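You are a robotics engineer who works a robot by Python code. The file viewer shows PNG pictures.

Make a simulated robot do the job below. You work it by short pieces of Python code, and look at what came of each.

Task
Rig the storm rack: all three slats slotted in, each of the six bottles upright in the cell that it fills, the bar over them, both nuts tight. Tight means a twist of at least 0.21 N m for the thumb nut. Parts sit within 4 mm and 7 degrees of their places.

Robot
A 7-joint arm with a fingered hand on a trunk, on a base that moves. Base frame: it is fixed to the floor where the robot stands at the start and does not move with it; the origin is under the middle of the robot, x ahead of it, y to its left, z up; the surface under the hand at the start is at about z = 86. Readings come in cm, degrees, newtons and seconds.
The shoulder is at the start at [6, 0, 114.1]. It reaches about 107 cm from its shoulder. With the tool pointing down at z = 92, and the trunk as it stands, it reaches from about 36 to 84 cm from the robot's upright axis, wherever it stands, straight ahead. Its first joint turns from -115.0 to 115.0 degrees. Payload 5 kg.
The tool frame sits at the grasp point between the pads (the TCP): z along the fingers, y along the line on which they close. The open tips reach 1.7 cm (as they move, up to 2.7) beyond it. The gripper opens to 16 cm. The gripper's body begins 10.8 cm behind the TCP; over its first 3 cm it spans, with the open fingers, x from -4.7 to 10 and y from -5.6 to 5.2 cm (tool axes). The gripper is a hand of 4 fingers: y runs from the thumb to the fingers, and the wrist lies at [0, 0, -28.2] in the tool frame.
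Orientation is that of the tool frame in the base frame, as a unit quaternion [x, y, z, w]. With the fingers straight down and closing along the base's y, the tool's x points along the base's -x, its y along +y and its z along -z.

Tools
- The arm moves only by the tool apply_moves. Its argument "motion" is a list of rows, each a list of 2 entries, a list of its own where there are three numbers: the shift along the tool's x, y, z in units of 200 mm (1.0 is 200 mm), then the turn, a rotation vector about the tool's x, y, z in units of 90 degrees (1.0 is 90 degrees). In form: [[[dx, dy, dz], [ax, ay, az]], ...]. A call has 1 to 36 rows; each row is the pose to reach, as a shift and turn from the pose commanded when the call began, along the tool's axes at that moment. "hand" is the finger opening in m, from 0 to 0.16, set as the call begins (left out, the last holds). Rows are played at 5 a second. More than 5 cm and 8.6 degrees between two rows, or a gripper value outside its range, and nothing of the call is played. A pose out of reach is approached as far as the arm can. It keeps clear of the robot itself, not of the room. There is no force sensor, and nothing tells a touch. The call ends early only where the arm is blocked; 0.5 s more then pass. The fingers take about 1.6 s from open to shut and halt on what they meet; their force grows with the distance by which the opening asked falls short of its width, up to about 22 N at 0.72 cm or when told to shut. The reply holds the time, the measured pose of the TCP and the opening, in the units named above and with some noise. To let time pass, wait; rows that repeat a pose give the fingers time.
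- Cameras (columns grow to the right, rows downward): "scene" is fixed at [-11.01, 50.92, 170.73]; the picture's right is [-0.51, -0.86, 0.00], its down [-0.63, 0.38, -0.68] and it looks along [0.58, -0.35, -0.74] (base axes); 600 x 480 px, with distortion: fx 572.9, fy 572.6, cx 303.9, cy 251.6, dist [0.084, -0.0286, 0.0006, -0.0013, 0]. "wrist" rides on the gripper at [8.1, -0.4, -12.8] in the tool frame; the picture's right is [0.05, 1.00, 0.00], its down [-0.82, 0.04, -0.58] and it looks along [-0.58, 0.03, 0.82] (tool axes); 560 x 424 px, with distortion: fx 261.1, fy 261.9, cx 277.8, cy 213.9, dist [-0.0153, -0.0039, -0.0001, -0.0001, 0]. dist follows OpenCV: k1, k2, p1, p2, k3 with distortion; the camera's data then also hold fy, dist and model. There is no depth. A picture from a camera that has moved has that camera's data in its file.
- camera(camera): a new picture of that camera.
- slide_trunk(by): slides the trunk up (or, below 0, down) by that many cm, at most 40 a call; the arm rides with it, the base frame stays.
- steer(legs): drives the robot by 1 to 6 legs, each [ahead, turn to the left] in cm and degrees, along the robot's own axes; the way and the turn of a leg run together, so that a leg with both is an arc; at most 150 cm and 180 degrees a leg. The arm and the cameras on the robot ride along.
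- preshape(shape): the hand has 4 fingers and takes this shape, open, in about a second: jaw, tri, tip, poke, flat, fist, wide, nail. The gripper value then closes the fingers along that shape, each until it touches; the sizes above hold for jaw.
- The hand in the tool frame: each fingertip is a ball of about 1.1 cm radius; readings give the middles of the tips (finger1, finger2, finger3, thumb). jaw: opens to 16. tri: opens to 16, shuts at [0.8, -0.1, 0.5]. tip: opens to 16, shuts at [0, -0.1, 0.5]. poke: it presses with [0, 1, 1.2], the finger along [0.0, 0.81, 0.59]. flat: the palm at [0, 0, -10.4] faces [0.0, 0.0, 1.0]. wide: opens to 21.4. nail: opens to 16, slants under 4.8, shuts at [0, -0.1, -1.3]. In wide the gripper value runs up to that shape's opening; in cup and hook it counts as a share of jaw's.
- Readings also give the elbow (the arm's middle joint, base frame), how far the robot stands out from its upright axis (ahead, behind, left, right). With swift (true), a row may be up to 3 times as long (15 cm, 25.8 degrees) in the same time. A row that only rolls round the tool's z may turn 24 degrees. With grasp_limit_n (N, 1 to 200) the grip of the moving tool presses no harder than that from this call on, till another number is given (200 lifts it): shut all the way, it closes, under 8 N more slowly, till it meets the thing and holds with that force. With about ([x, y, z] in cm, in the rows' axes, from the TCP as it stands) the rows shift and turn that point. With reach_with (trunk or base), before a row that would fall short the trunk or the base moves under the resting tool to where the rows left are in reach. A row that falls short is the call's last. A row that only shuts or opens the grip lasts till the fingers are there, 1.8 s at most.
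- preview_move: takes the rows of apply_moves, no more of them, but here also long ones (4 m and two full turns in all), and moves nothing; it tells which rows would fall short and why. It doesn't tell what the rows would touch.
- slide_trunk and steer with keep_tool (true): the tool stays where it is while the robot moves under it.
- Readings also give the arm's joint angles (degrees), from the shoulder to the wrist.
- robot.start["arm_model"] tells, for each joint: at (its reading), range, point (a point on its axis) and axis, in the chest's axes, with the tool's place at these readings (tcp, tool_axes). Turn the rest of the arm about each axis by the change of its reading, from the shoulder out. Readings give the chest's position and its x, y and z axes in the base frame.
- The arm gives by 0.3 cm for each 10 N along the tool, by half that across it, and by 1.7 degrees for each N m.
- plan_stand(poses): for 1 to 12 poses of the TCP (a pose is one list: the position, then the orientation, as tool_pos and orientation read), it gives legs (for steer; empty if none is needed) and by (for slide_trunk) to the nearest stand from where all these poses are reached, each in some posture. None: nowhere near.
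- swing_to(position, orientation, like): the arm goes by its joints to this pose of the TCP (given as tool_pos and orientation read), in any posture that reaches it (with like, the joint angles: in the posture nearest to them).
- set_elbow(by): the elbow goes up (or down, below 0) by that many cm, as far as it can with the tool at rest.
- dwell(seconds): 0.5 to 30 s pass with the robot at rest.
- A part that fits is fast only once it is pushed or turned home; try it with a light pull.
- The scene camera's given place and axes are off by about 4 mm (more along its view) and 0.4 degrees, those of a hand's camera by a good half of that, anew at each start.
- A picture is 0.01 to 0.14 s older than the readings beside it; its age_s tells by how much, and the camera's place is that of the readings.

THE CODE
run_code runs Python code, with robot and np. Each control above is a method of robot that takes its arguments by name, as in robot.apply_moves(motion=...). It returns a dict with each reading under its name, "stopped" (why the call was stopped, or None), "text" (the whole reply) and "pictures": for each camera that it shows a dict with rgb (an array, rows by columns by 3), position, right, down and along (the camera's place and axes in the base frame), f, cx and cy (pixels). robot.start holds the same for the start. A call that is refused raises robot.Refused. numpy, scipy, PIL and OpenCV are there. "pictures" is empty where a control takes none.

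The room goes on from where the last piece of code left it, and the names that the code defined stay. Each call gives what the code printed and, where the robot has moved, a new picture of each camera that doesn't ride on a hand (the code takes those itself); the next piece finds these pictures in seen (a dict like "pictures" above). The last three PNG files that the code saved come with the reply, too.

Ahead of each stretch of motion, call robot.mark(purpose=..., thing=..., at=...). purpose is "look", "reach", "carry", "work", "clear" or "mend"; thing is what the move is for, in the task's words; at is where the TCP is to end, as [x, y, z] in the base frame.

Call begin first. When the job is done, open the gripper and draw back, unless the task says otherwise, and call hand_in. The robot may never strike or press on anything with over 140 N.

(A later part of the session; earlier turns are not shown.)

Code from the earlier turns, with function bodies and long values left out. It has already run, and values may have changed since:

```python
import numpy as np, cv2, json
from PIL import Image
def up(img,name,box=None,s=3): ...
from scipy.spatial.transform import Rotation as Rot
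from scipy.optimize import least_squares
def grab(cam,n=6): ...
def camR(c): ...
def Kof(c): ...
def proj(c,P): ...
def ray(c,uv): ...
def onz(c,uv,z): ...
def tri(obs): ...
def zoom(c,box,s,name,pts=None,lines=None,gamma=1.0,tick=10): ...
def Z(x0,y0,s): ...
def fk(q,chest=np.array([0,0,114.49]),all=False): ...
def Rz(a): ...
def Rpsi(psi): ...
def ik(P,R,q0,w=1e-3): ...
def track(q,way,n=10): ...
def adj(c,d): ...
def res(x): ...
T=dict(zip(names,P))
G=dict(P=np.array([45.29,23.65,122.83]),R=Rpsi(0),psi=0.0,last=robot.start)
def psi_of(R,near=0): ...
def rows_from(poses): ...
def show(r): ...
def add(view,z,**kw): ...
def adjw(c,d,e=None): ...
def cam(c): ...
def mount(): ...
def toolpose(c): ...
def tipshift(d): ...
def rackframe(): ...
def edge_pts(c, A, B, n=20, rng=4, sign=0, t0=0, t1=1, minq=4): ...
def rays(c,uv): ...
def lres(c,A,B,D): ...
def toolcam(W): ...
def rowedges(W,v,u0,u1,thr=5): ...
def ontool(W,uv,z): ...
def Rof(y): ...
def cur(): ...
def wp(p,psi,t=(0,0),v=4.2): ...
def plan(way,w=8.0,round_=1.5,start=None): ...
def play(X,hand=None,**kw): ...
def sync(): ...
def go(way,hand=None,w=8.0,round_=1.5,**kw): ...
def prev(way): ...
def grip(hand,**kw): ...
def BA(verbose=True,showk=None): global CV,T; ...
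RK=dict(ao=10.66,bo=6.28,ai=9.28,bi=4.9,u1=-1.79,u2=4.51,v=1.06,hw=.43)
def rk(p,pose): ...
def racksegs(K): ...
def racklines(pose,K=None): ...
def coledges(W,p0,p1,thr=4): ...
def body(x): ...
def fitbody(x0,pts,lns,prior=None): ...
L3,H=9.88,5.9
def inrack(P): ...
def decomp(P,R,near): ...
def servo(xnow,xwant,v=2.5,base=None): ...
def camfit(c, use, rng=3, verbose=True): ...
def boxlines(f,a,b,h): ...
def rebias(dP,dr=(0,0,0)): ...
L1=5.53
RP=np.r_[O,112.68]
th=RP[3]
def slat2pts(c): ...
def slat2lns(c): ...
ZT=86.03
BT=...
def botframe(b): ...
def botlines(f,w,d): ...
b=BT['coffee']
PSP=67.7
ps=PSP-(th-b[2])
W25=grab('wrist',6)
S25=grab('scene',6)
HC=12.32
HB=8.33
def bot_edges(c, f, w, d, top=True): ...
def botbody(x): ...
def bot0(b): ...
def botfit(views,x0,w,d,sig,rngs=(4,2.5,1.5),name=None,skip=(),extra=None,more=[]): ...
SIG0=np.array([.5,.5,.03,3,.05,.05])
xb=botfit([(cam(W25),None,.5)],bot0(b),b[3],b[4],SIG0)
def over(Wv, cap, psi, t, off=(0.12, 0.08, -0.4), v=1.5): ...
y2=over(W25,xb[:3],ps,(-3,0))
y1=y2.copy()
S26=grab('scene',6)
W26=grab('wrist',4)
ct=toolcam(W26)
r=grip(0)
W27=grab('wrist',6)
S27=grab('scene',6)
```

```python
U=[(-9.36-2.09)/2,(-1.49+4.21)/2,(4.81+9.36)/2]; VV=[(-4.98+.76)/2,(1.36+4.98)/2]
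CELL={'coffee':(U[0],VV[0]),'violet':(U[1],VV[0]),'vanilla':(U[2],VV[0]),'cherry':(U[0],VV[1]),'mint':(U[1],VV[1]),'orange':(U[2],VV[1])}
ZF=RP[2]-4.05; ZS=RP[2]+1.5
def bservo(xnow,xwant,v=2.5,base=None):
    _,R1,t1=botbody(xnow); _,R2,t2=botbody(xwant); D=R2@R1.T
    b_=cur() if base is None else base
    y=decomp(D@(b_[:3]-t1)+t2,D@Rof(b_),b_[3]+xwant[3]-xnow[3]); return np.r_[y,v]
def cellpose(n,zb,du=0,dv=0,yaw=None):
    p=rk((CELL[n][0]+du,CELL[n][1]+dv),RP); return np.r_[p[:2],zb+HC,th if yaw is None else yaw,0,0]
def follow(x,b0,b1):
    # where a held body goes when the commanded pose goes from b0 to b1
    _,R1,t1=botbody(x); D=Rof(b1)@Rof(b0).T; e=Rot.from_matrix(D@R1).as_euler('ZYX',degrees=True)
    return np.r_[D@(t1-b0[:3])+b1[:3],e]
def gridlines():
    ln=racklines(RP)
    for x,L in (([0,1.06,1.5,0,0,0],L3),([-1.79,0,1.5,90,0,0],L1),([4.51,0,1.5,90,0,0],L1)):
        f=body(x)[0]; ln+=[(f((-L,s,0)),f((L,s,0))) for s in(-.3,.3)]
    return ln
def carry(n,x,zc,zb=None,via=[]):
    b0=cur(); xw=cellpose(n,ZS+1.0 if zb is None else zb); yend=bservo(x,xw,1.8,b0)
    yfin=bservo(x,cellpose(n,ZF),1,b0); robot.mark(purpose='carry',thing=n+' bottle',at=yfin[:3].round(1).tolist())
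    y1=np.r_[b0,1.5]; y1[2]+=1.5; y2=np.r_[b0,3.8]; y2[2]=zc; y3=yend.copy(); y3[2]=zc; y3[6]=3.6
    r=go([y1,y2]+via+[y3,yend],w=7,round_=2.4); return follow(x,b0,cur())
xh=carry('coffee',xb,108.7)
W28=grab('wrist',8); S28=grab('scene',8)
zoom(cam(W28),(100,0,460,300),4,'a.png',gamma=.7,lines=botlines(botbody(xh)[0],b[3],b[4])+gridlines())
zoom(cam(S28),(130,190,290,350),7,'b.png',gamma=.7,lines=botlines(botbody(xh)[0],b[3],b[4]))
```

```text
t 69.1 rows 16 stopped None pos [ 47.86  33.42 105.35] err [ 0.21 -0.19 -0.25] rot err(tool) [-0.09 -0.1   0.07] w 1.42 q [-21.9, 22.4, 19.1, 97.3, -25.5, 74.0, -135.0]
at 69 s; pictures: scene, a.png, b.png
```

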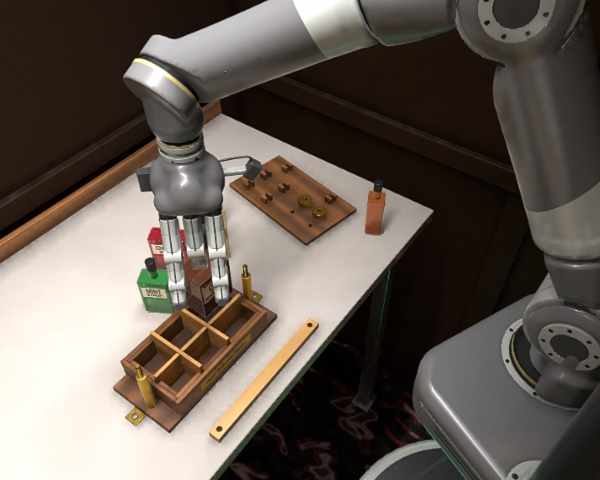

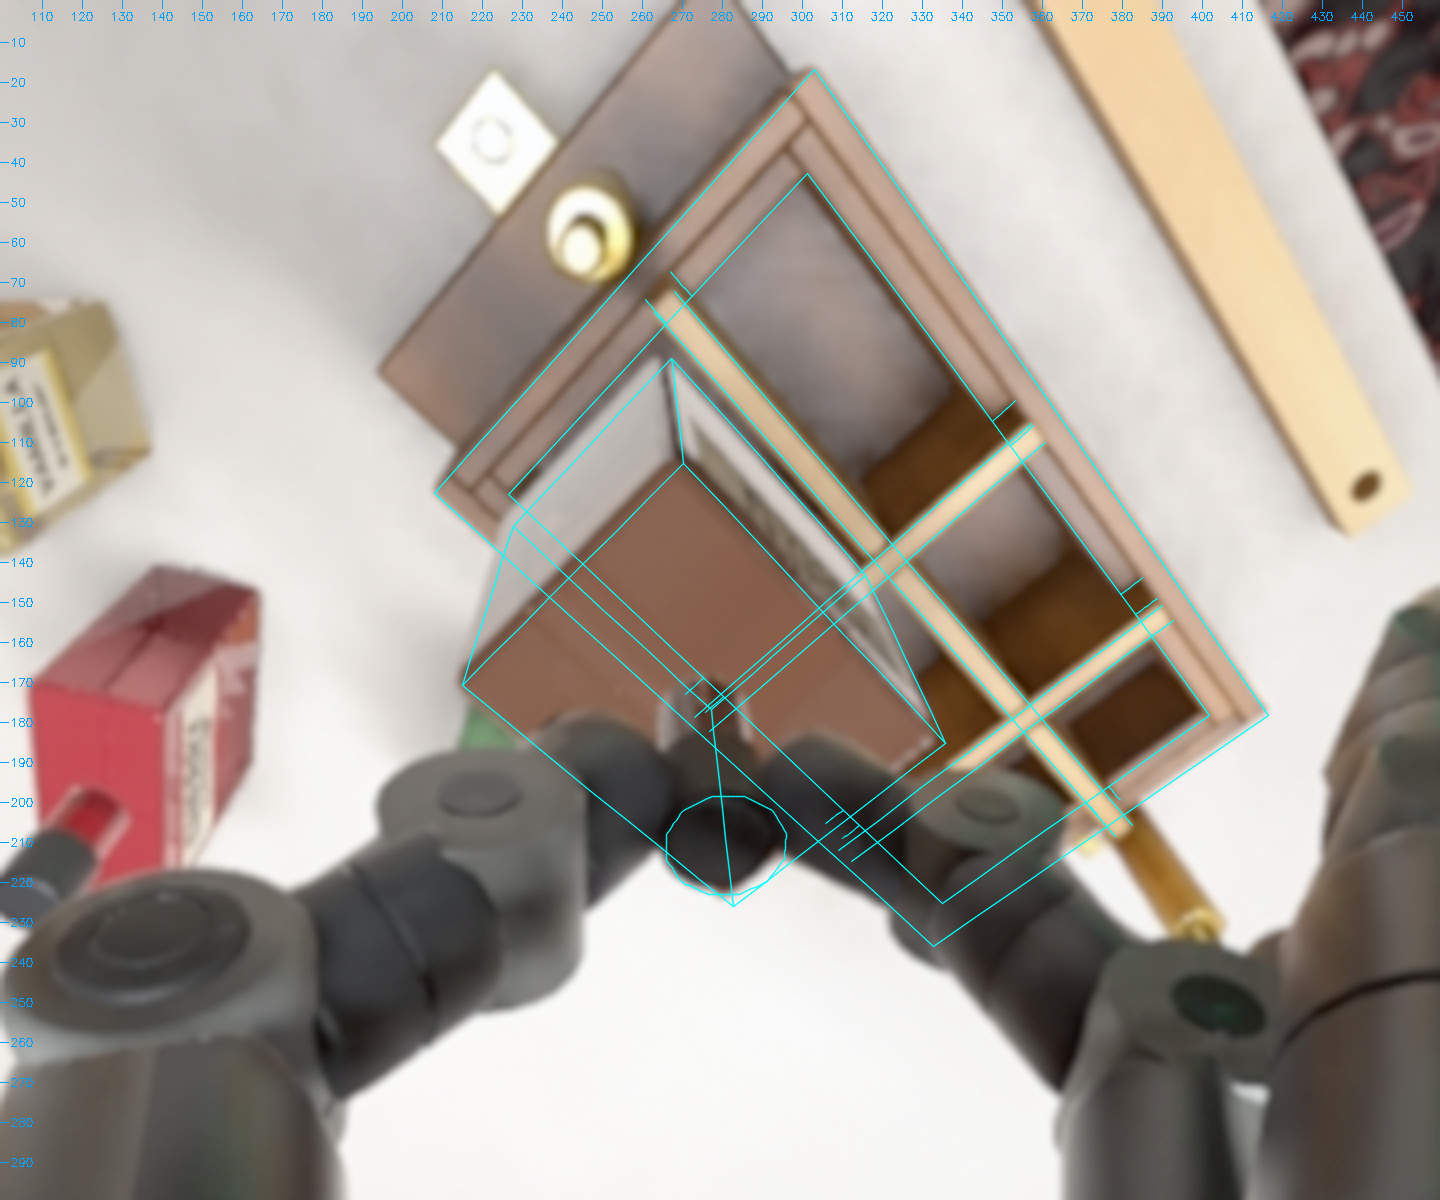

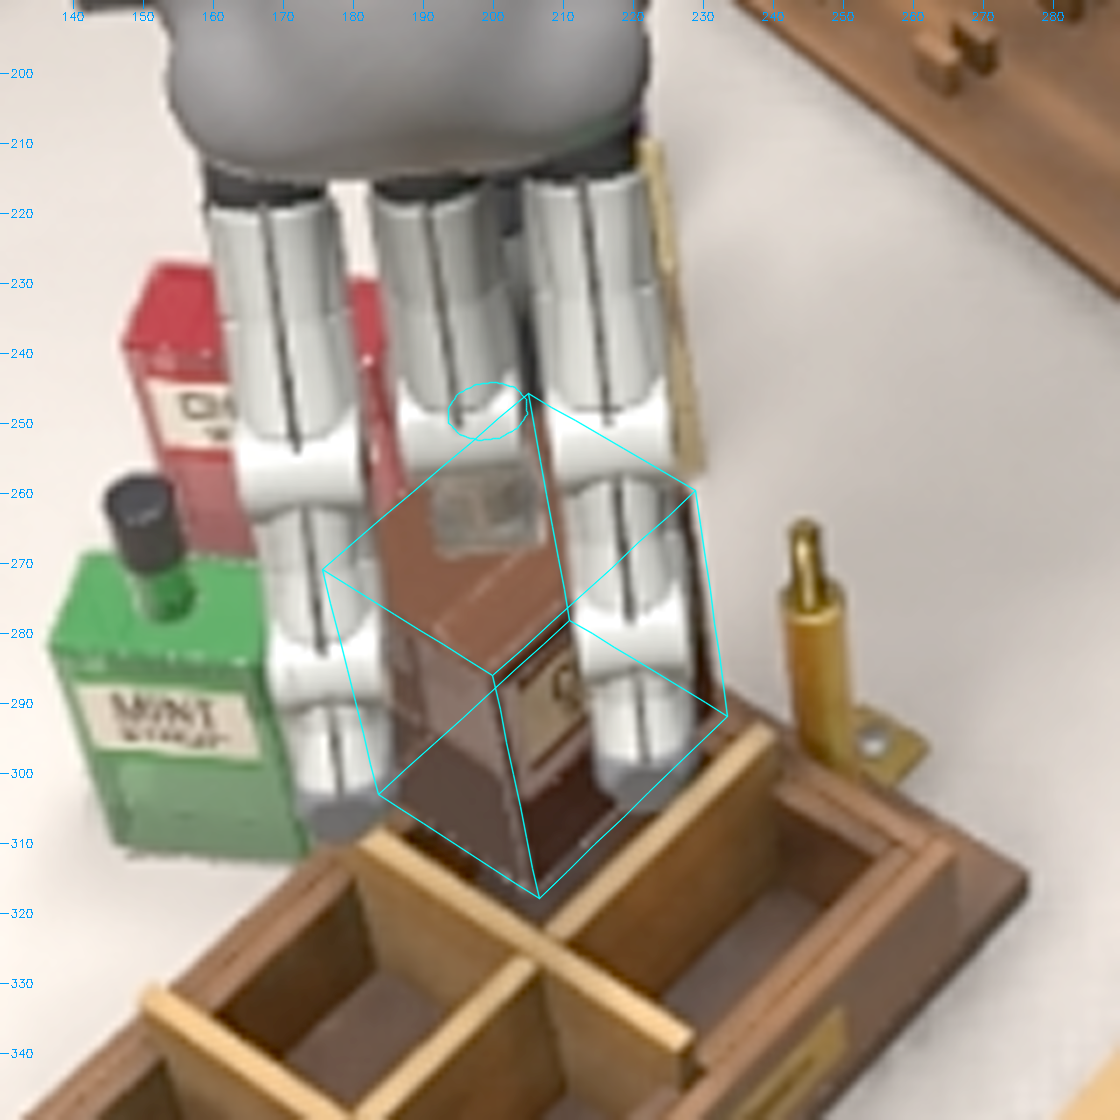

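```python
PLACED={}
BT['violet']=[T['capP'][0],T['capP'][1],0,5.2,5.2]
def hullmask(c,items,grow=4):
    m=np.zeros(c['rgb'].shape[:2],np.uint8)
    for x,w,d in items:
        f=botbody(x)[0]
        for pts in ([(a*w/2,b_*d/2,z) for a in(-1,1) for b_ in(-1,1) for z in(HB-HC,-HC if x[2]-HC>ZS-2 else ZS-x[2])],[(a,b_,z) for a in(-.9,.9) for b_ in(-.9,.9) for z in(0,HB-HC)]):
            P=f(pts)
            if ((P-c['position'])@c['along']).min()<1: continue
            cv2.fillConvexPoly(m,cv2.convexHull(proj(c,P).round().astype(np.int32)),1)
    return cv2.dilate(m,np.ones((2*grow+1,2*grow+1),np.uint8))
FM=np.zeros((424,560),np.uint8)
cv2.fillPoly(FM,[np.array([(60,424),(95,225),(150,208),(185,185),(235,170),(262,172),(262,165),(292,165),(292,176),(325,178),(372,190),(375,225),(420,215),(425,150),(470,135),(560,135),(560,424)],np.int32)],1)
def gridsegs():
    S=[]; K=RK
    for k in ['oF','oN','oR','oL','iF','iN','iR','iL']: A,B=racksegs(K)[k]; S.append((k,rk(A,RP),rk(B,RP)))
    for nm,x,L in (('L',[0,1.06,1.5,0,0,0],L3),('A',[-1.79,0,1.5,90,0,0],L1),('B',[4.51,0,1.5,90,0,0],L1)):
        f=body(x)[0]; S+=[(nm+'+-'[s<0],f((-L,s,0)),f((L,s,0))) for s in(-.3,.3)]
    return S
def gridfit(c,mask,verbose=True):
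    x=np.zeros(9); c0=c
    for rng in (4,2):
        c=adj(c0,x[:6]); D=[]
        for k,A,B in gridsegs():
            uv=edge_pts(c,A,B,24,rng,0,.03,.97,6)
            uv=uv[[mask[int(round(p[1])),int(round(p[0]))]==0 for p in uv]] if len(uv) else uv
            if len(uv): D.append((k,A,B,uv))
        rob=lambda r:r/(1+r*r/2)**.4
        def raw(x):
            cc=adj(c0,x[:6]); sh={'L':Rz(th)@[0,x[6],0],'A':Rz(th)@[x[7],0,0],'B':Rz(th)@[x[8],0,0]}
            return [lres(cc,A+sh.get(k[0],0),B+sh.get(k[0],0),rays(cc,uv)) for k,A,B,uv in D]
        x=least_squares(lambda x:np.concatenate([x[:3]/.12,x[3:6]/.08,x[6:]/.04]+[rob(e/.6) for e in raw(x)]),x).x
    if verbose: print('grid',x,' | '.join('%s:%d %.1f/%.1f'%(q[0],len(e),np.median(e),e.std()) for e,q in zip(raw(x),D)))
    return adj(c0,x[:6])
def items(extra=[]): return [(x,BT[n][3],BT[n][4]) for n,x in PLACED.items()]+extra
def report(n,x):
    f=botbody(x)[0]; cb=inrack(f((0,0,-HC))); ct_=inrack(f((0,0,HB-HC)))
    print(n,'bottom off cell',cb[:2]-CELL[n],'above floor',round(cb[2]+4.05,2),'shoulder off',ct_[:2]-CELL[n],'yaw off',round((x[3]-th+90)%180-90,2),'lean',x[4:6])
def hover(n,Wv,xh,name='a.png',skip=()):
    w,d=BT[n][3:5]; c=cam(Wv); c=gridfit(c,hullmask(c,items([(xh,w,d)]))|FM)
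    ok=lambda p:FM[int(round(p[1])),int(round(p[0]))]==0
    Pt,Rt=toolpose(Wv); return c,botfit([(c,ok,.5)],xh,w,d,np.array([.3,.3,.1,3,1.5,1.5]),name=name,more=gridlines(),skip=skip,extra=capextra(c,Wv))
def capcenter(Wv,guess=(278,208)):
    g=cv2.GaussianBlur(Wv['rgb'].astype(np.float32).max(2),(0,0),.7); x0,y0=int(guess[0])-22,int(guess[1])-20
    return g[y0:y0+40,x0:x0+44]
CAPT={}
def capextra(c,Wv):
    # the cap stays between the pads: its middle, fixed in the camera's frame at the grasp
    p=c['position']+camR(c).T@CAPT['mid']; return lambda f:(f((0,0,-.9))-p)/.06
c27=cam(W27); CAPT['mid']=camR(c27)@(onz(c27,(278.6,209.3),ZT+HC)-[0,0,.9]-c27['position'])
xh0=xh.copy(); xh0[:3]+=toolpose(W28)[0]-G['P']+[.02,.13,.16]
c28,xh1=hover('coffee',W28,xh0); report('coffee',xh1)
```

```text
grid [ 0.02  0.05  0.04  0.07  0.01 -0.01 -0.07  0.05  0.04] oF:1 0.8/0.0 | oN:24 -0.4/0.1 | oR:23 0.3/0.6 | oL:9 -0.1/0.1 | iN:20 0.3/0.2 | iR:14 -0.4/0.1 | iL:9 -0.6/0.1 | L-:10 0.5/0.2 | L+:22 -0.0/0.2 | A-:11 0.2/0.3 | A+:11 -0.1/0.3 | B-:11 0.4/0.3 | B+:12 -0.1/0.3
bottle [ 47.65  33.56 105.77 112.65   0.42  -0.62  -0.  ] sd [0.02 0.03 0.05 0.27 0.12 0.14]
   0v0:10 0.4/0.4 | 0t2:12 0.4/0.9 | 0b2:12 -0.0/0.2 | 0v2:11 0.2/0.2 | 0t3:12 0.1/0.1 | 0b3:12 0.1/0.0
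coffee bottom off cell [-0.2  -0.11] above floor 6.46 shoulder off [-0.14 -0.02] yaw off -0.03 lean [ 0.42 -0.62]
at 69 s; pictures: a.png
```

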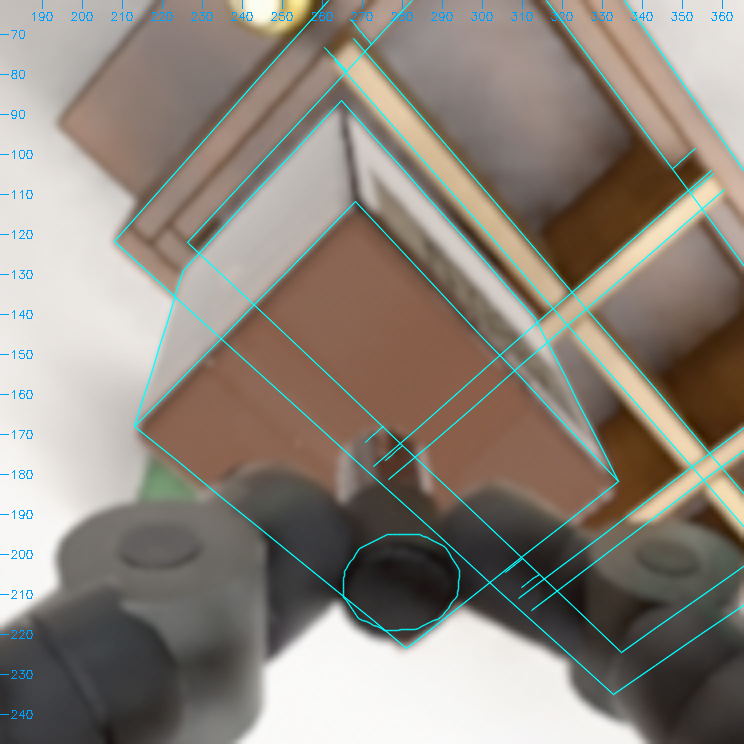

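```python
b0=cur(); xn=xh1.copy(); xn[4:6]*=.6
y1=bservo(xn,cellpose('coffee',ZS+.35),.5,b0); y2=bservo(xn,cellpose('coffee',RP[2]-.7),.8,b0)
r=go([y1,y2],round_=1.0); xh=follow(xh1,b0,cur())
W29=grab('wrist',6); S29=grab('scene',6)
c29,xh2=hover('coffee',W29,xh,skip=[(0,'b3'),(0,'b2')]); report('coffee',xh2)
zoom(cam(S29),(130,210,290,370),6,'b.png',gamma=.7)
print(coledges(W28,(279,190),(279,232)),coledges(W29,(279,190),(279,232)))
```

```text
t 70.6 rows 6 stopped None pos [ 47.66  33.6  102.35] err [ 0.03 -0.12 -0.13] rot err(tool) [-0.15 -0.12  0.16] w 1.42 q [-23.6, 24.3, 16.9, 99.1, -23.3, 69.5, -134.1]
grid [ 0.13 -0.01  0.06  0.07  0.   -0.   -0.07  0.05  0.03] oF:2 0.7/0.0 | oN:23 -0.4/0.1 | oR:24 0.2/0.6 | oL:10 -0.3/0.5 | iN:19 0.2/0.1 | iR:8 -0.8/0.2 | iL:9 -0.8/0.1 | L-:9 0.4/0.3 | L+:20 -0.0/0.1 | A-:11 0.3/0.3 | A+:10 -0.1/0.2 | B-:8 0.6/0.2 | B+:9 -0.1/0.0
bottle [ 47.56  33.65 102.75 112.57  -0.46  -1.25  -0.  ] sd [0.03 0.03 0.05 0.27 0.5  0.47]
   0v0:9 0.1/0.4 | 0t2:12 0.1/0.1 | 0v2:10 -0.9/0.8 | 0t3:12 0.1/0.1
coffee bottom off cell [ 0.1 -0.2] above floor 3.45 shoulder off [ 0.04 -0.02] yaw off -0.11 lean [-0.46 -1.25]
[([279.0, 196.52], -5), ([279.0, 201.09], -4), ([279.0, 222.6], 53)] [([279.0, 196.81], -4), ([279.0, 200.91], -4), ([279.0, 222.24], 53)]
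at 71 s; pictures: scene, a.png, b.png
```

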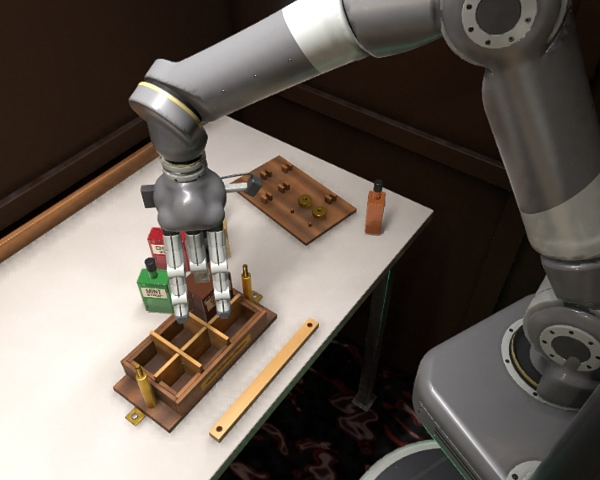

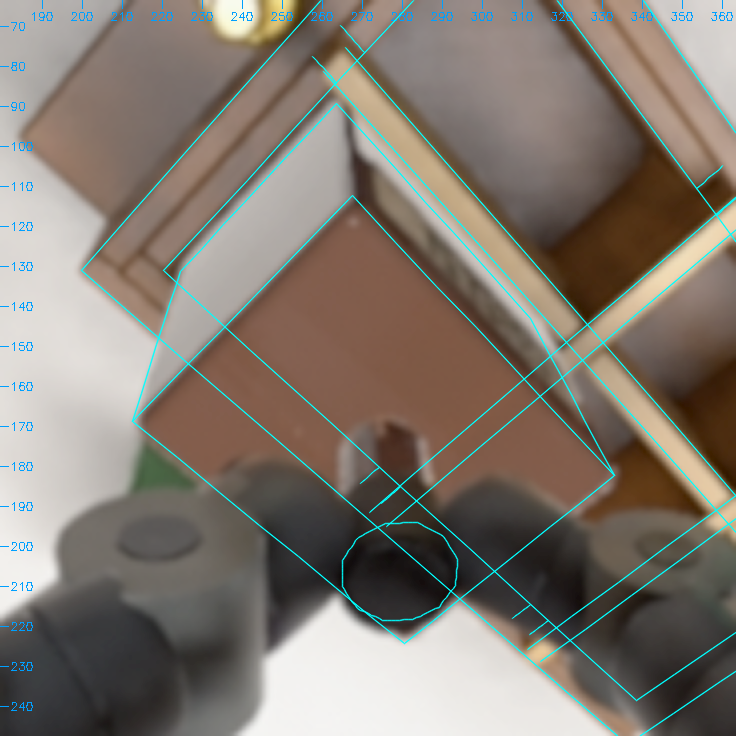

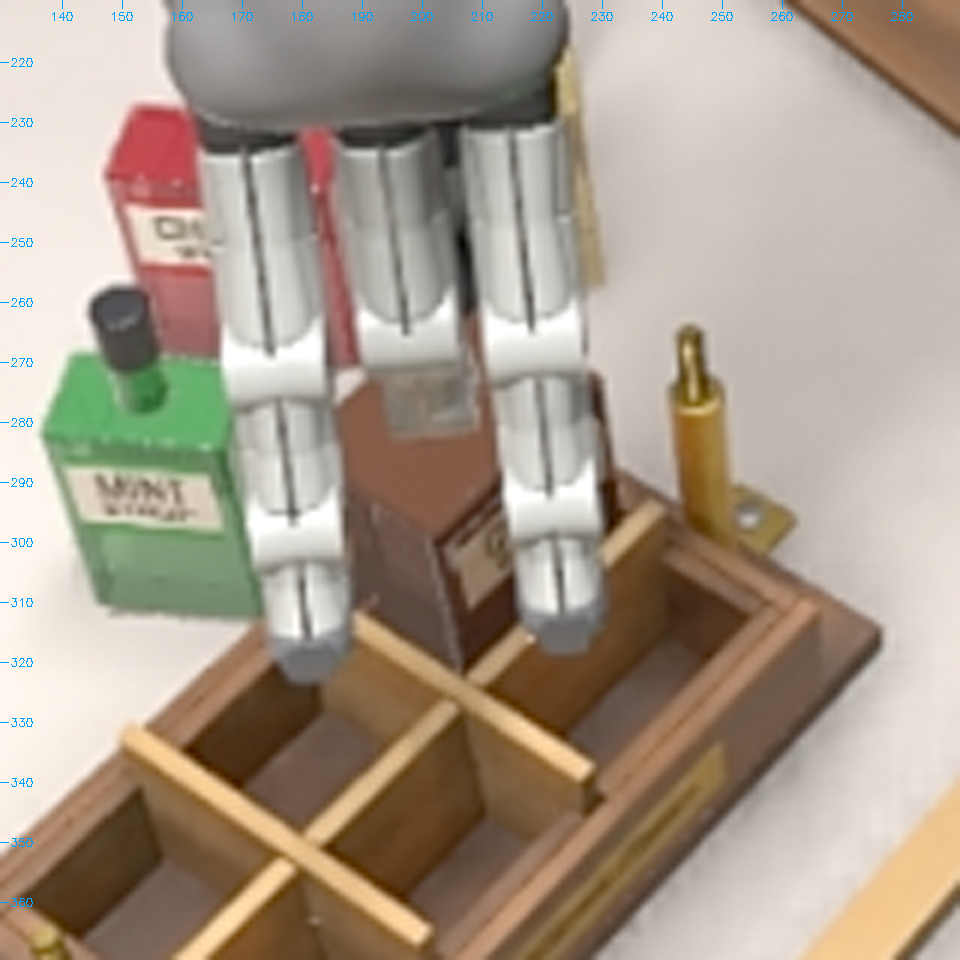

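```python
y=np.r_[cur(),1.0]; y[2]-=3.47
r=go([y],round_=1.2)
W30=grab('wrist',3); print(coledges(W30,(279,190),(279,232)))
robot.mark(purpose='clear',thing='coffee bottle',at=[47.6,33.7,104])
r=grip(3.0); print(r['fingertips'])
PLACED['coffee']=cellpose('coffee',ZF)
SS=grab('scene',6); n='vanilla'; b=BT[n]
xb=botfit([(cam(S25),None,.4)],bot0(b),b[3],b[4],SIG0)
zoom(cam(SS),(130,190,290,350),6,'b.png',gamma=.7,lines=botlines(botbody(xb)[0],b[3],b[4])+botlines(botbody(PLACED['coffee'])[0],6.75,5.2))
W31=grab('wrist',4); zoom(cam(W31),(150,50,420,280),4,'a.png',gamma=.7,lines=botlines(botbody(PLACED['coffee'])[0],6.75,5.2))
```

```text
t 71.9 rows 5 stopped None pos [47.76 33.6  99.03] err [ 0.13 -0.12  0.01] rot err(tool) [-0.17 -0.21  0.1 ] w 1.43 q [-23.7, 26.8, 16.9, 100.9, -22.7, 64.5, -131.9]
[([279.0, 197.28], -5), ([279.0, 222.39], 45)]
t 73.4 rows 1 stopped None pos [47.78 33.49 98.88] err [ 0.15 -0.23 -0.14] rot err(tool) [-0.22 -0.16  0.06] w 3.23 q [-23.7, 26.8, 16.9, 101.1, -22.6, 64.1, -131.8]
[[3.04, 12.46, -1.34], [-0.03, 2.5, 0.55], [-2.93, 12.25, -1.2], [0.04, -2.77, 0.41]]
bottle [63.41 25.07 98.35 69.83 -0.    0.    0.15] sd [0.05 0.03 0.03 0.63 0.05 0.05]
   0t0:3 0.3/0.7 | 0v0:7 -0.2/0.4 | 0t1:4 0.4/0.2 | 0t2:5 -0.1/0.1 | 0b2:5 0.3/0.3 | 0v2:7 -0.2/0.1 | 0t3:4 0.3/0.1 | 0b3:4 -0.1/0.1
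at 73 s; pictures: scene, b.png, a.png
```

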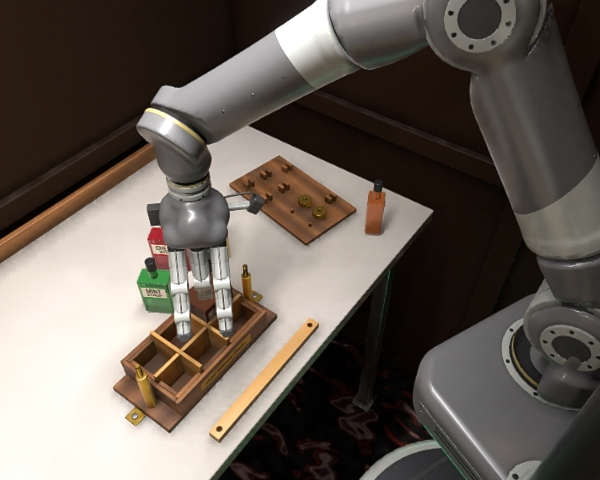

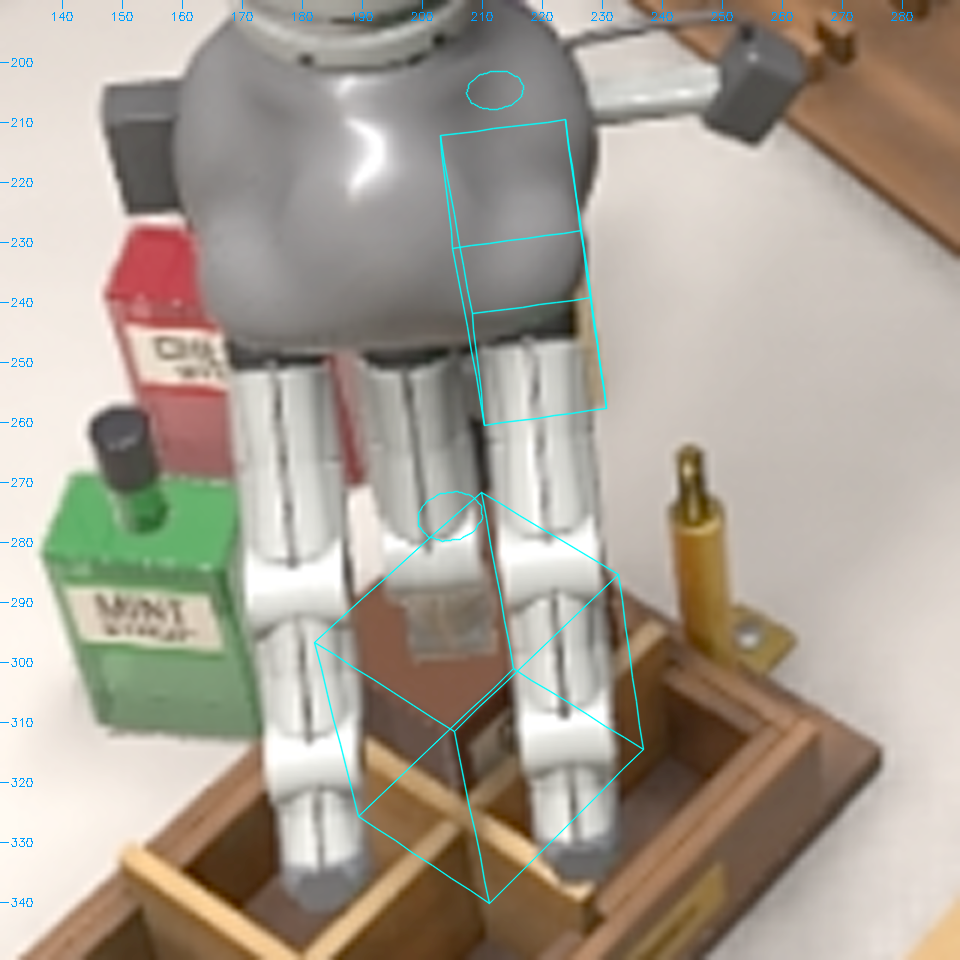

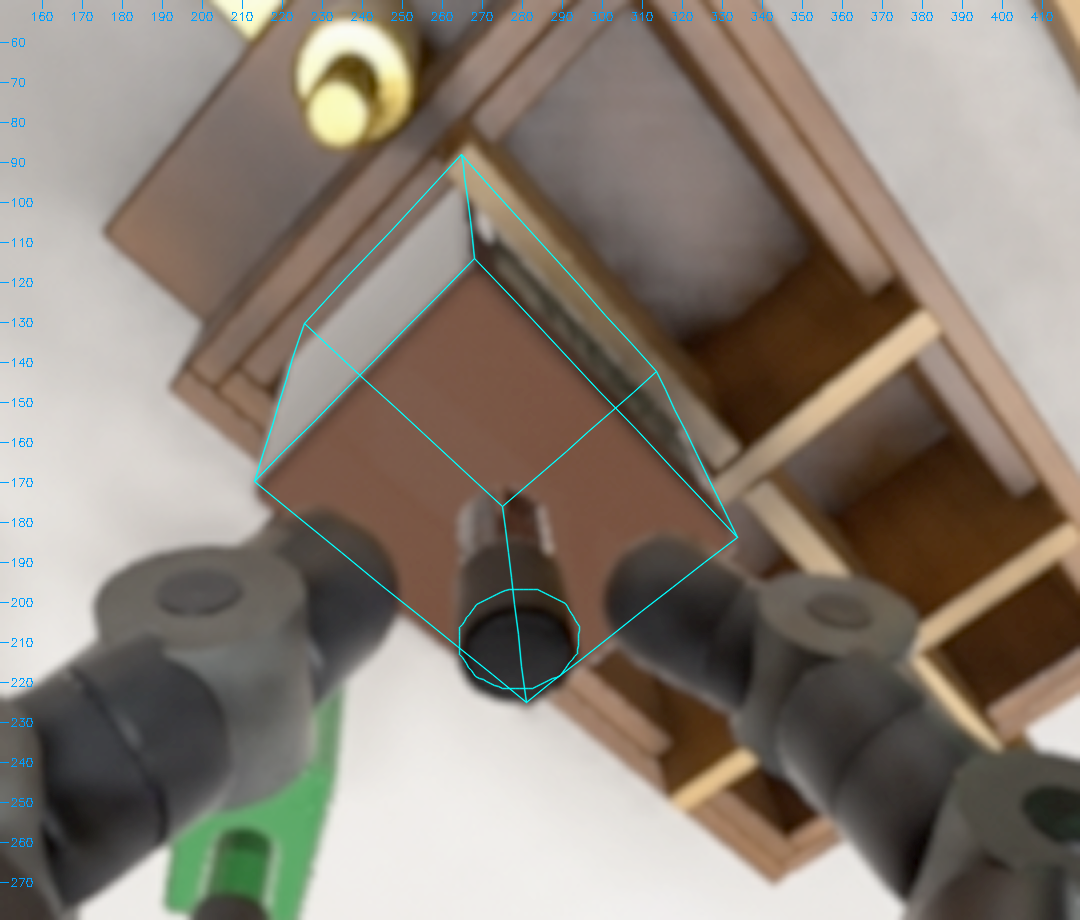

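```python
rebias(np.array([.1,-.17,-.12]),(-.15,-.13,.08))
def approach(n,ps,zt=103.5,zh=102,hand=3.0):
    b=BT[n]; robot.mark(purpose='reach',thing=n+' bottle',at=[round(b[0],1),round(b[1],1),97.9])
    y1=np.r_[cur(),2.5]; y1[2]=zt
    return go([y1,wp((b[0],b[1],zt),ps,(-3,0)),wp((b[0],b[1],zh),ps,(-3,0),1.5)],hand=hand,round_=1.8)
b[:3]=[63.5,25.05,69.8]
ps=PSP-(th-b[2]); r=approach(n,ps)
W32=grab('wrist',6); S32=grab('scene',6)
okw=lambda p:FM[int(round(p[1])),int(round(p[0]))]==0
xb=botfit([(cam(W32),okw,.5)],bot0(b),b[3],b[4],SIG0,name='a.png')
zoom(cam(S32),(130,130,290,370),5,'b.png',gamma=.7,lines=botlines(botbody(xb)[0],b[3],b[4])+botlines(botbody(PLACED['coffee'])[0],6.75,5.2))
zoom(W32,(0,0,560,424),2,'c.png',gamma=.7,tick=20)
```

```text
t 75.9 rows 10 stopped None pos [ 63.33  25.22 102.12] err [-0.17  0.17  0.12] rot err(tool) [ 0.17 -0.02 -0.19] w 3.03 q [-17.9, 35.4, 6.7, 80.6, -22.4, 75.7, -112.4]
bottle [63.41 25.08 98.35 69.38 -0.02 -0.02  0.16] sd [0.02 0.01 0.03 0.37 0.05 0.05]
   0t0:5 0.2/0.1 | 0v0:7 0.2/0.1 | 0t1:4 0.2/0.1 | 0t2:7 0.9/0.1 | 0b2:9 -0.2/0.2 | 0v2:7 -0.9/0.5 | 0t3:12 0.2/0.0 | 0b3:11 -0.1/0.0
at 76 s; pictures: scene, a.png, b.png, c.png
```

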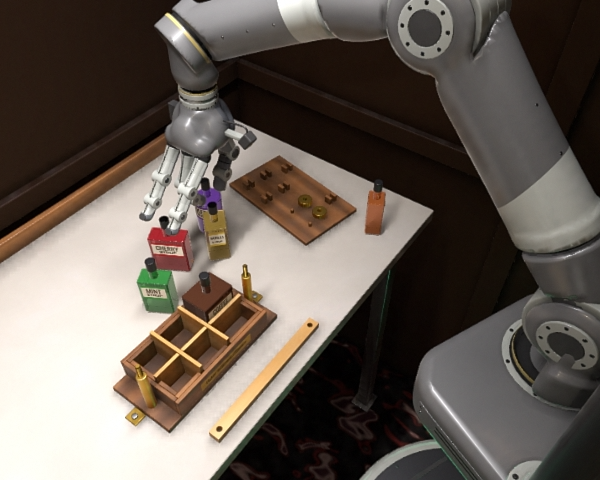

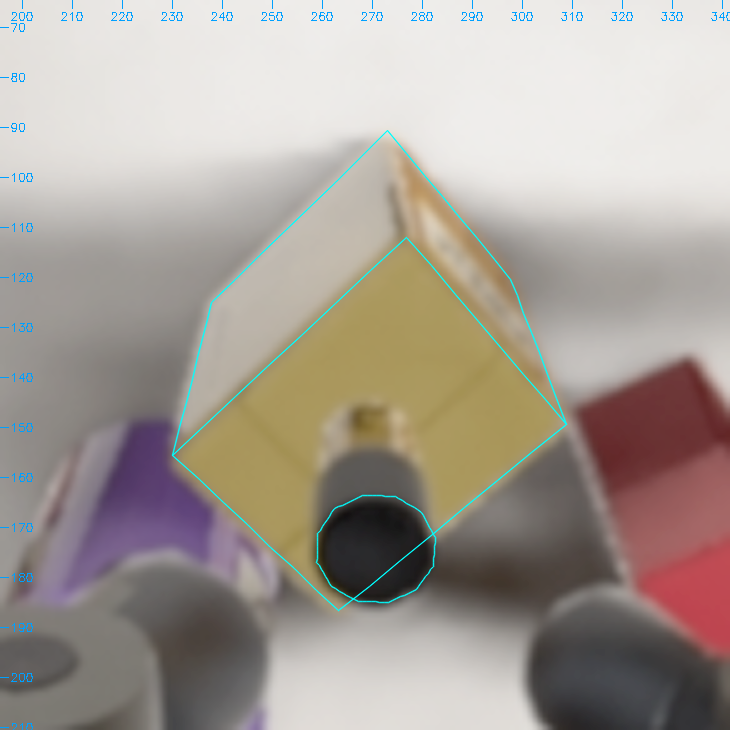

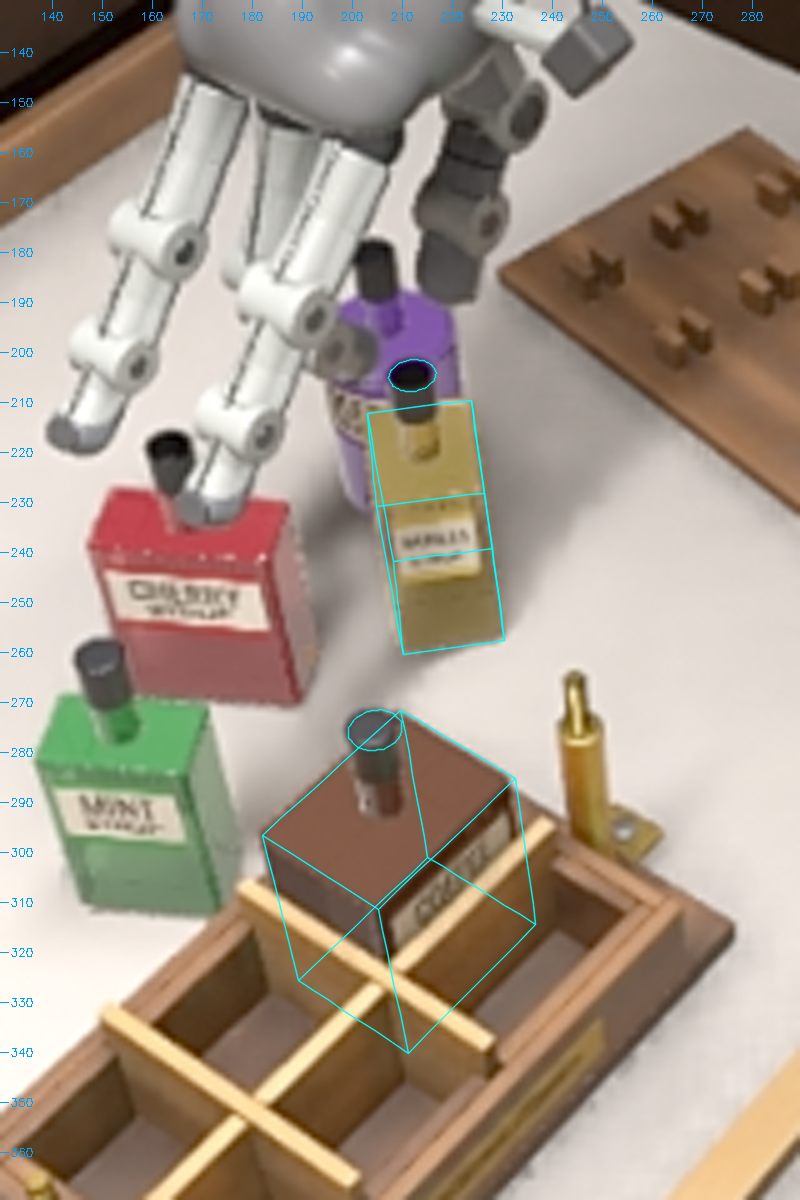

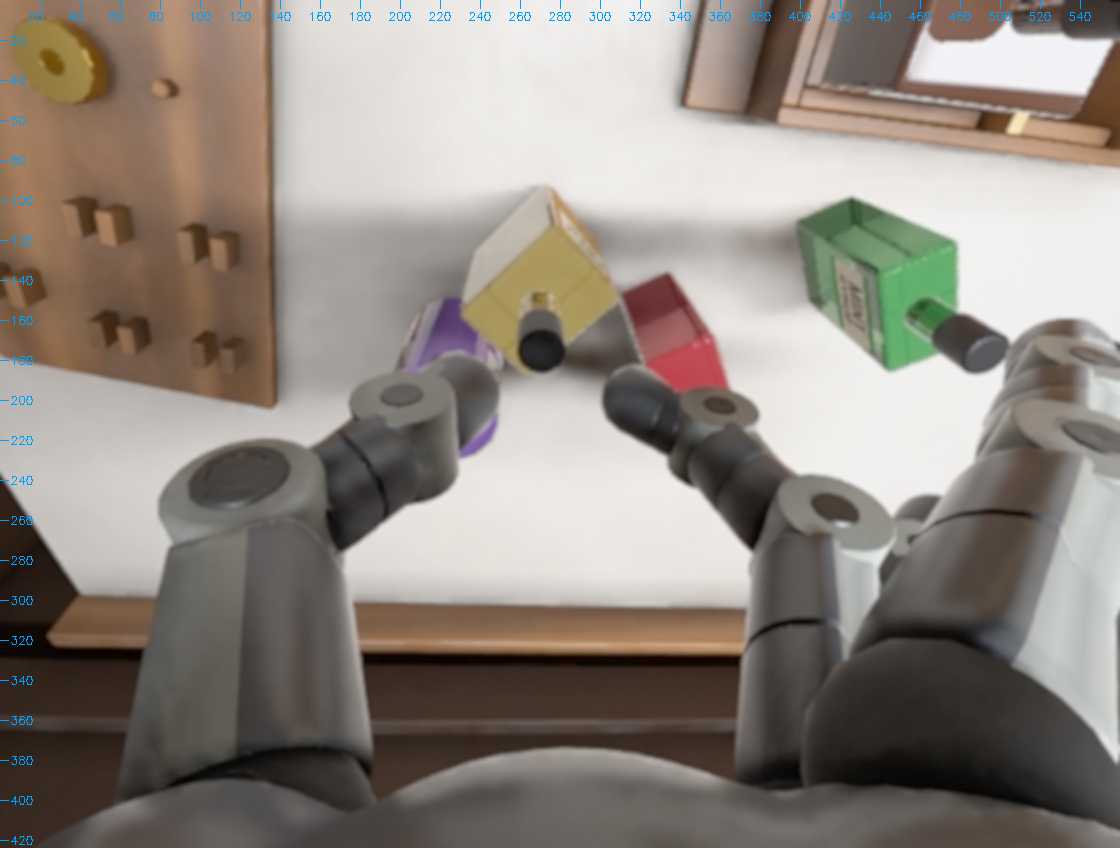

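```python
def take(n,Wv,xb,ps,fit=True):
    b=BT[n]; y2=over(Wv,xb[:3],ps,(-3,0),off=(.08,.08,-.4),v=1.3); y1=y2.copy(); y1[2]+=1.8
    go([y1,y2],round_=1.2); r=grip(0); print(r['fingertips'])
    Wg=grab('wrist',4); c=cam(Wg)
    x=botfit([(c,okw,.5)],xb,b[3],b[4],np.array([.15,.15,.03,2,.3,.3]),name='g.png') if fit else np.array(xb)
    CAPT['mid']=camR(c)@(botbody(x)[0]((0,0,-.9))-c['position'])
    assert 1.1<r['width']<1.8,'odd width'
    x=x.copy(); x[:3]-=toolpose(Wg)[0]-G['P']
    return x,Wg
b[3:5]=[4.05,5.2]
xg,Wg=take(n,W32,xb,ps)
xh=carry(n,xg,112.5)
W33=grab('wrist',8); S33=grab('scene',8)
xh0=xh.copy(); xh0[:3]+=toolpose(W33)[0]-G['P']
c33,xh1=hover(n,W33,xh0); report(n,xh1)
zoom(cam(S33),(90,230,250,390),6,'b.png',gamma=.7,lines=botlines(botbody(xh1)[0],b[3],b[4]))
```

```text
t 77.1 rows 5 stopped None pos [63.66 24.96 97.91] err [-0.01  0.07  0.08] rot err(tool) [ 0.19 -0.07 -0.31] w 3.03 q [-17.4, 38.2, 6.9, 82.4, -21.1, 70.2, -110.7]
t 78.6 rows 1 stopped None pos [63.7  24.93 97.79] err [ 0.02  0.04 -0.04] rot err(tool) [ 0.15 -0.03 -0.21] w 1.27 q [-17.4, 38.2, 7.0, 82.4, -21.0, 70.1, -110.6]
[[3.02, 11.13, -0.5], [-0.01, 1.7, 0.57], [-3.01, 11.25, -0.45], [0.03, -1.7, 0.36]]
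bottle [63.28 24.98 98.35 69.01 -0.42 -0.85  0.08] sd [0.03 0.02 0.03 0.34 0.12 0.12]
   0v0:10 -0.0/0.3 | 0t1:1 0.6/0.0 | 0t2:12 0.3/0.4 | 0b2:11 -0.0/0.2 | 0v2:10 -1.6/0.5 | 0t3:11 0.1/0.5 | 0b3:11 -0.1/0.1
t 82.8 rows 19 stopped None pos [ 42.9   45.84 105.32] err [-0.12  0.1   0.03] rot err(tool) [0.11 0.19 0.21] w 1.27 q [-35.6, 30.5, 20.1, 85.6, -30.5, 79.9, -124.6]
grid [ 0.01  0.02 -0.1   0.02  0.01 -0.04 -0.04  0.07  0.03] oF:9 0.4/0.1 | oN:11 -0.5/0.1 | oL:8 -0.7/0.7 | iF:7 -0.2/0.2 | iN:10 0.1/0.1 | iL:9 -0.2/0.1 | L-:8 0.1/0.2 | L+:15 0.0/0.4 | A-:19 0.1/0.1 | A+:5 0.1/0.1 | B-:16 0.0/0.2 | B+:24 -0.0/0.2
bottle [ 42.52  45.56 105.78 112.65  -0.17  -0.69   0.02] sd [0.02 0.03 0.05 0.33 0.12 0.13]
   0v0:9 0.3/0.5 | 0t1:1 0.3/0.0 | 0t2:12 0.1/0.8 | 0b2:11 0.0/0.1 | 0v2:5 -0.4/0.5 | 0t3:11 0.1/0.1 | 0b3:12 0.0/0.1
vanilla bottom off cell [ 0.16 -0.01] above floor 6.48 shoulder off [0.14 0.09] yaw off -0.03 lean [-0.17 -0.69]
at 83 s; pictures: scene, g.png, a.png, b.png
```

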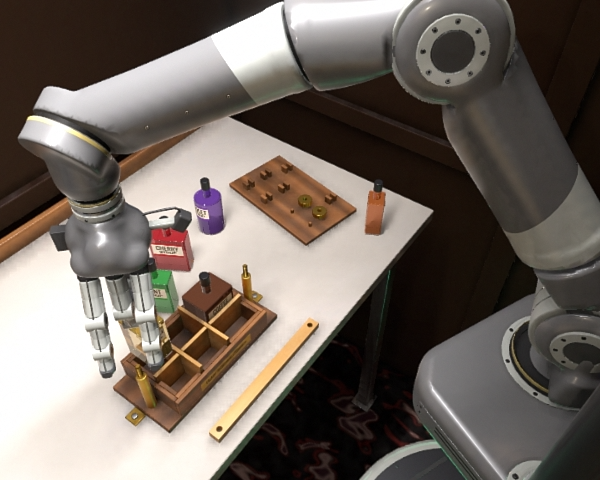

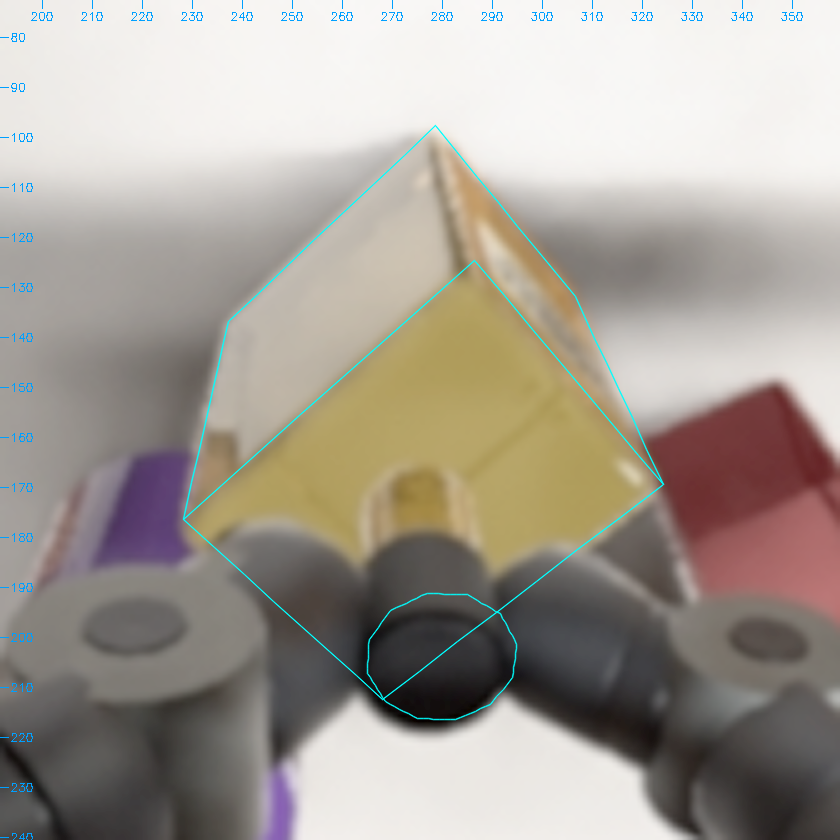

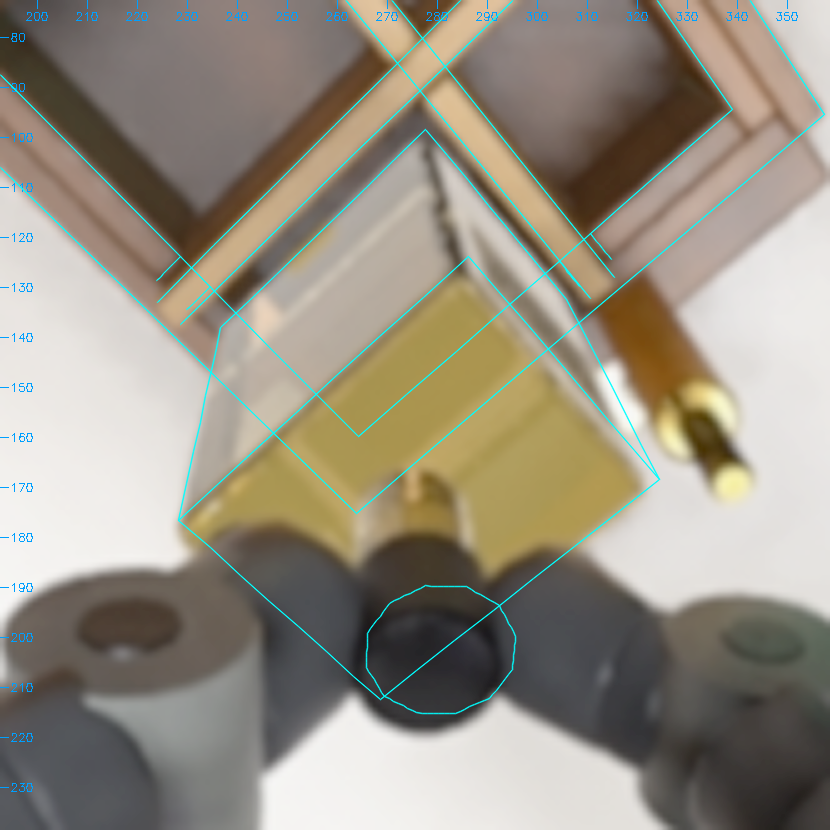

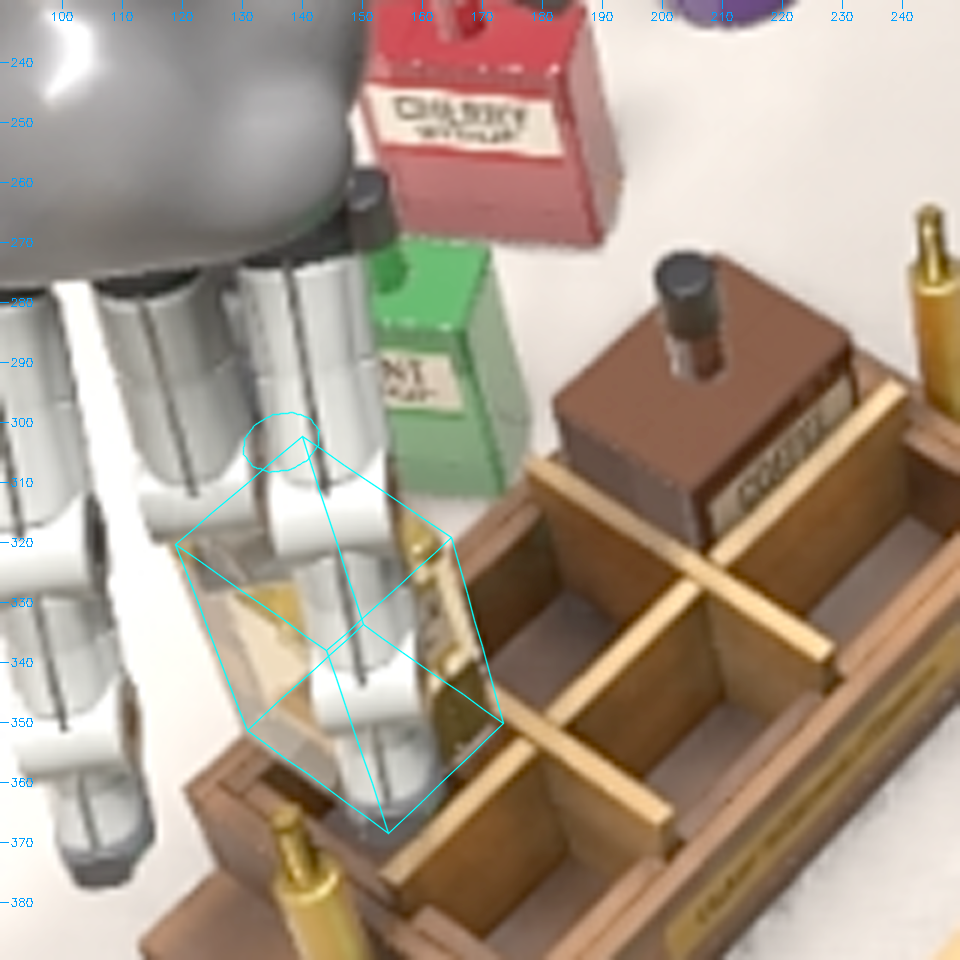

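```python
def capshift(Wa,Wb):
    g=lambda W:cv2.GaussianBlur(W['rgb'][160:232,255:302].astype(np.float32).mean(2),(0,0),1)
    a,b_=g(Wa),g(Wb); m=cv2.matchTemplate(b_,a[8:-8,8:-8],cv2.TM_CCOEFF_NORMED); j,i=np.unravel_index(m.argmax(),m.shape); return i-8,j-8,round(float(m.max()),2)
def insert(n,x,Wv,lean=(0,0)):
    f=botbody(x)[0]; bot=f((0,0,-HC)); xn=np.r_[0,0,0,x[3],lean]; xn[:3]=bot-botbody(xn)[0]((0,0,-HC))
    b0=cur(); yw=th+180*round((x[3]-th)/180)
    y1=bservo(xn,cellpose(n,ZS+.35,yaw=yw),.5,b0); y2=bservo(xn,cellpose(n,RP[2]-.8,yaw=yw),.9,b0)
    go([y1,y2],round_=1.0); Wn=grab('wrist',3); s=capshift(Wv,Wn); print('cap shift',s)
    zoom(Wn,(170,60,390,250),4,'b.png',gamma=.7); return s,Wn
def setdown(n):
    y=np.r_[cur(),1.1]; y[2]-=RP[2]-.8-ZF+.1
    go([y],round_=1.2); Wn=grab('wrist',2)
    robot.mark(purpose='clear',thing=n+' bottle',at=(G['P']+[0,0,5]).round(1).tolist())
    r=grip(3.0); PLACED[n]=cellpose(n,ZF); return Wn
s,Wn=insert(n,xh1,W33)
if abs(s[0])<=1 and abs(s[1])<=1:
    Wn=setdown(n); print(capshift(W33,Wn))
    W34=grab('wrist',4); zoom(cam(W34),(150,50,420,280),4,'a.png',gamma=.7,lines=botlines(botbody(PLACED[n])[0],*b[3:5]))
```

```text
t 84.4 rows 6 stopped None pos [ 42.86  45.58 102.06] err [-0.21 -0.01 -0.01] rot err(tool) [ 0.12  0.31 -0.14] w 1.27 q [-36.5, 31.9, 18.5, 87.9, -28.7, 75.0, -123.7]
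cap shift (np.int64(0), np.int64(0), 1.0)
t 85.7 rows 5 stopped None pos [43.06 45.46 99.03] err [-0.01 -0.12  0.31] rot err(tool) [ 0.12  0.16 -0.15] w 1.28 q [-36.4, 34.1, 18.4, 89.4, -28.1, 70.7, -121.8]
t 87.2 rows 1 stopped None pos [43.09 45.6  98.7 ] err [ 0.02  0.01 -0.02] rot err(tool) [ 0.06  0.14 -0.08] w 2.94 q [-36.4, 34.3, 18.4, 89.4, -28.1, 70.4, -121.6]
(np.int64(0), np.int64(0), 0.99)
at 87 s; pictures: scene, b.png, a.png
```

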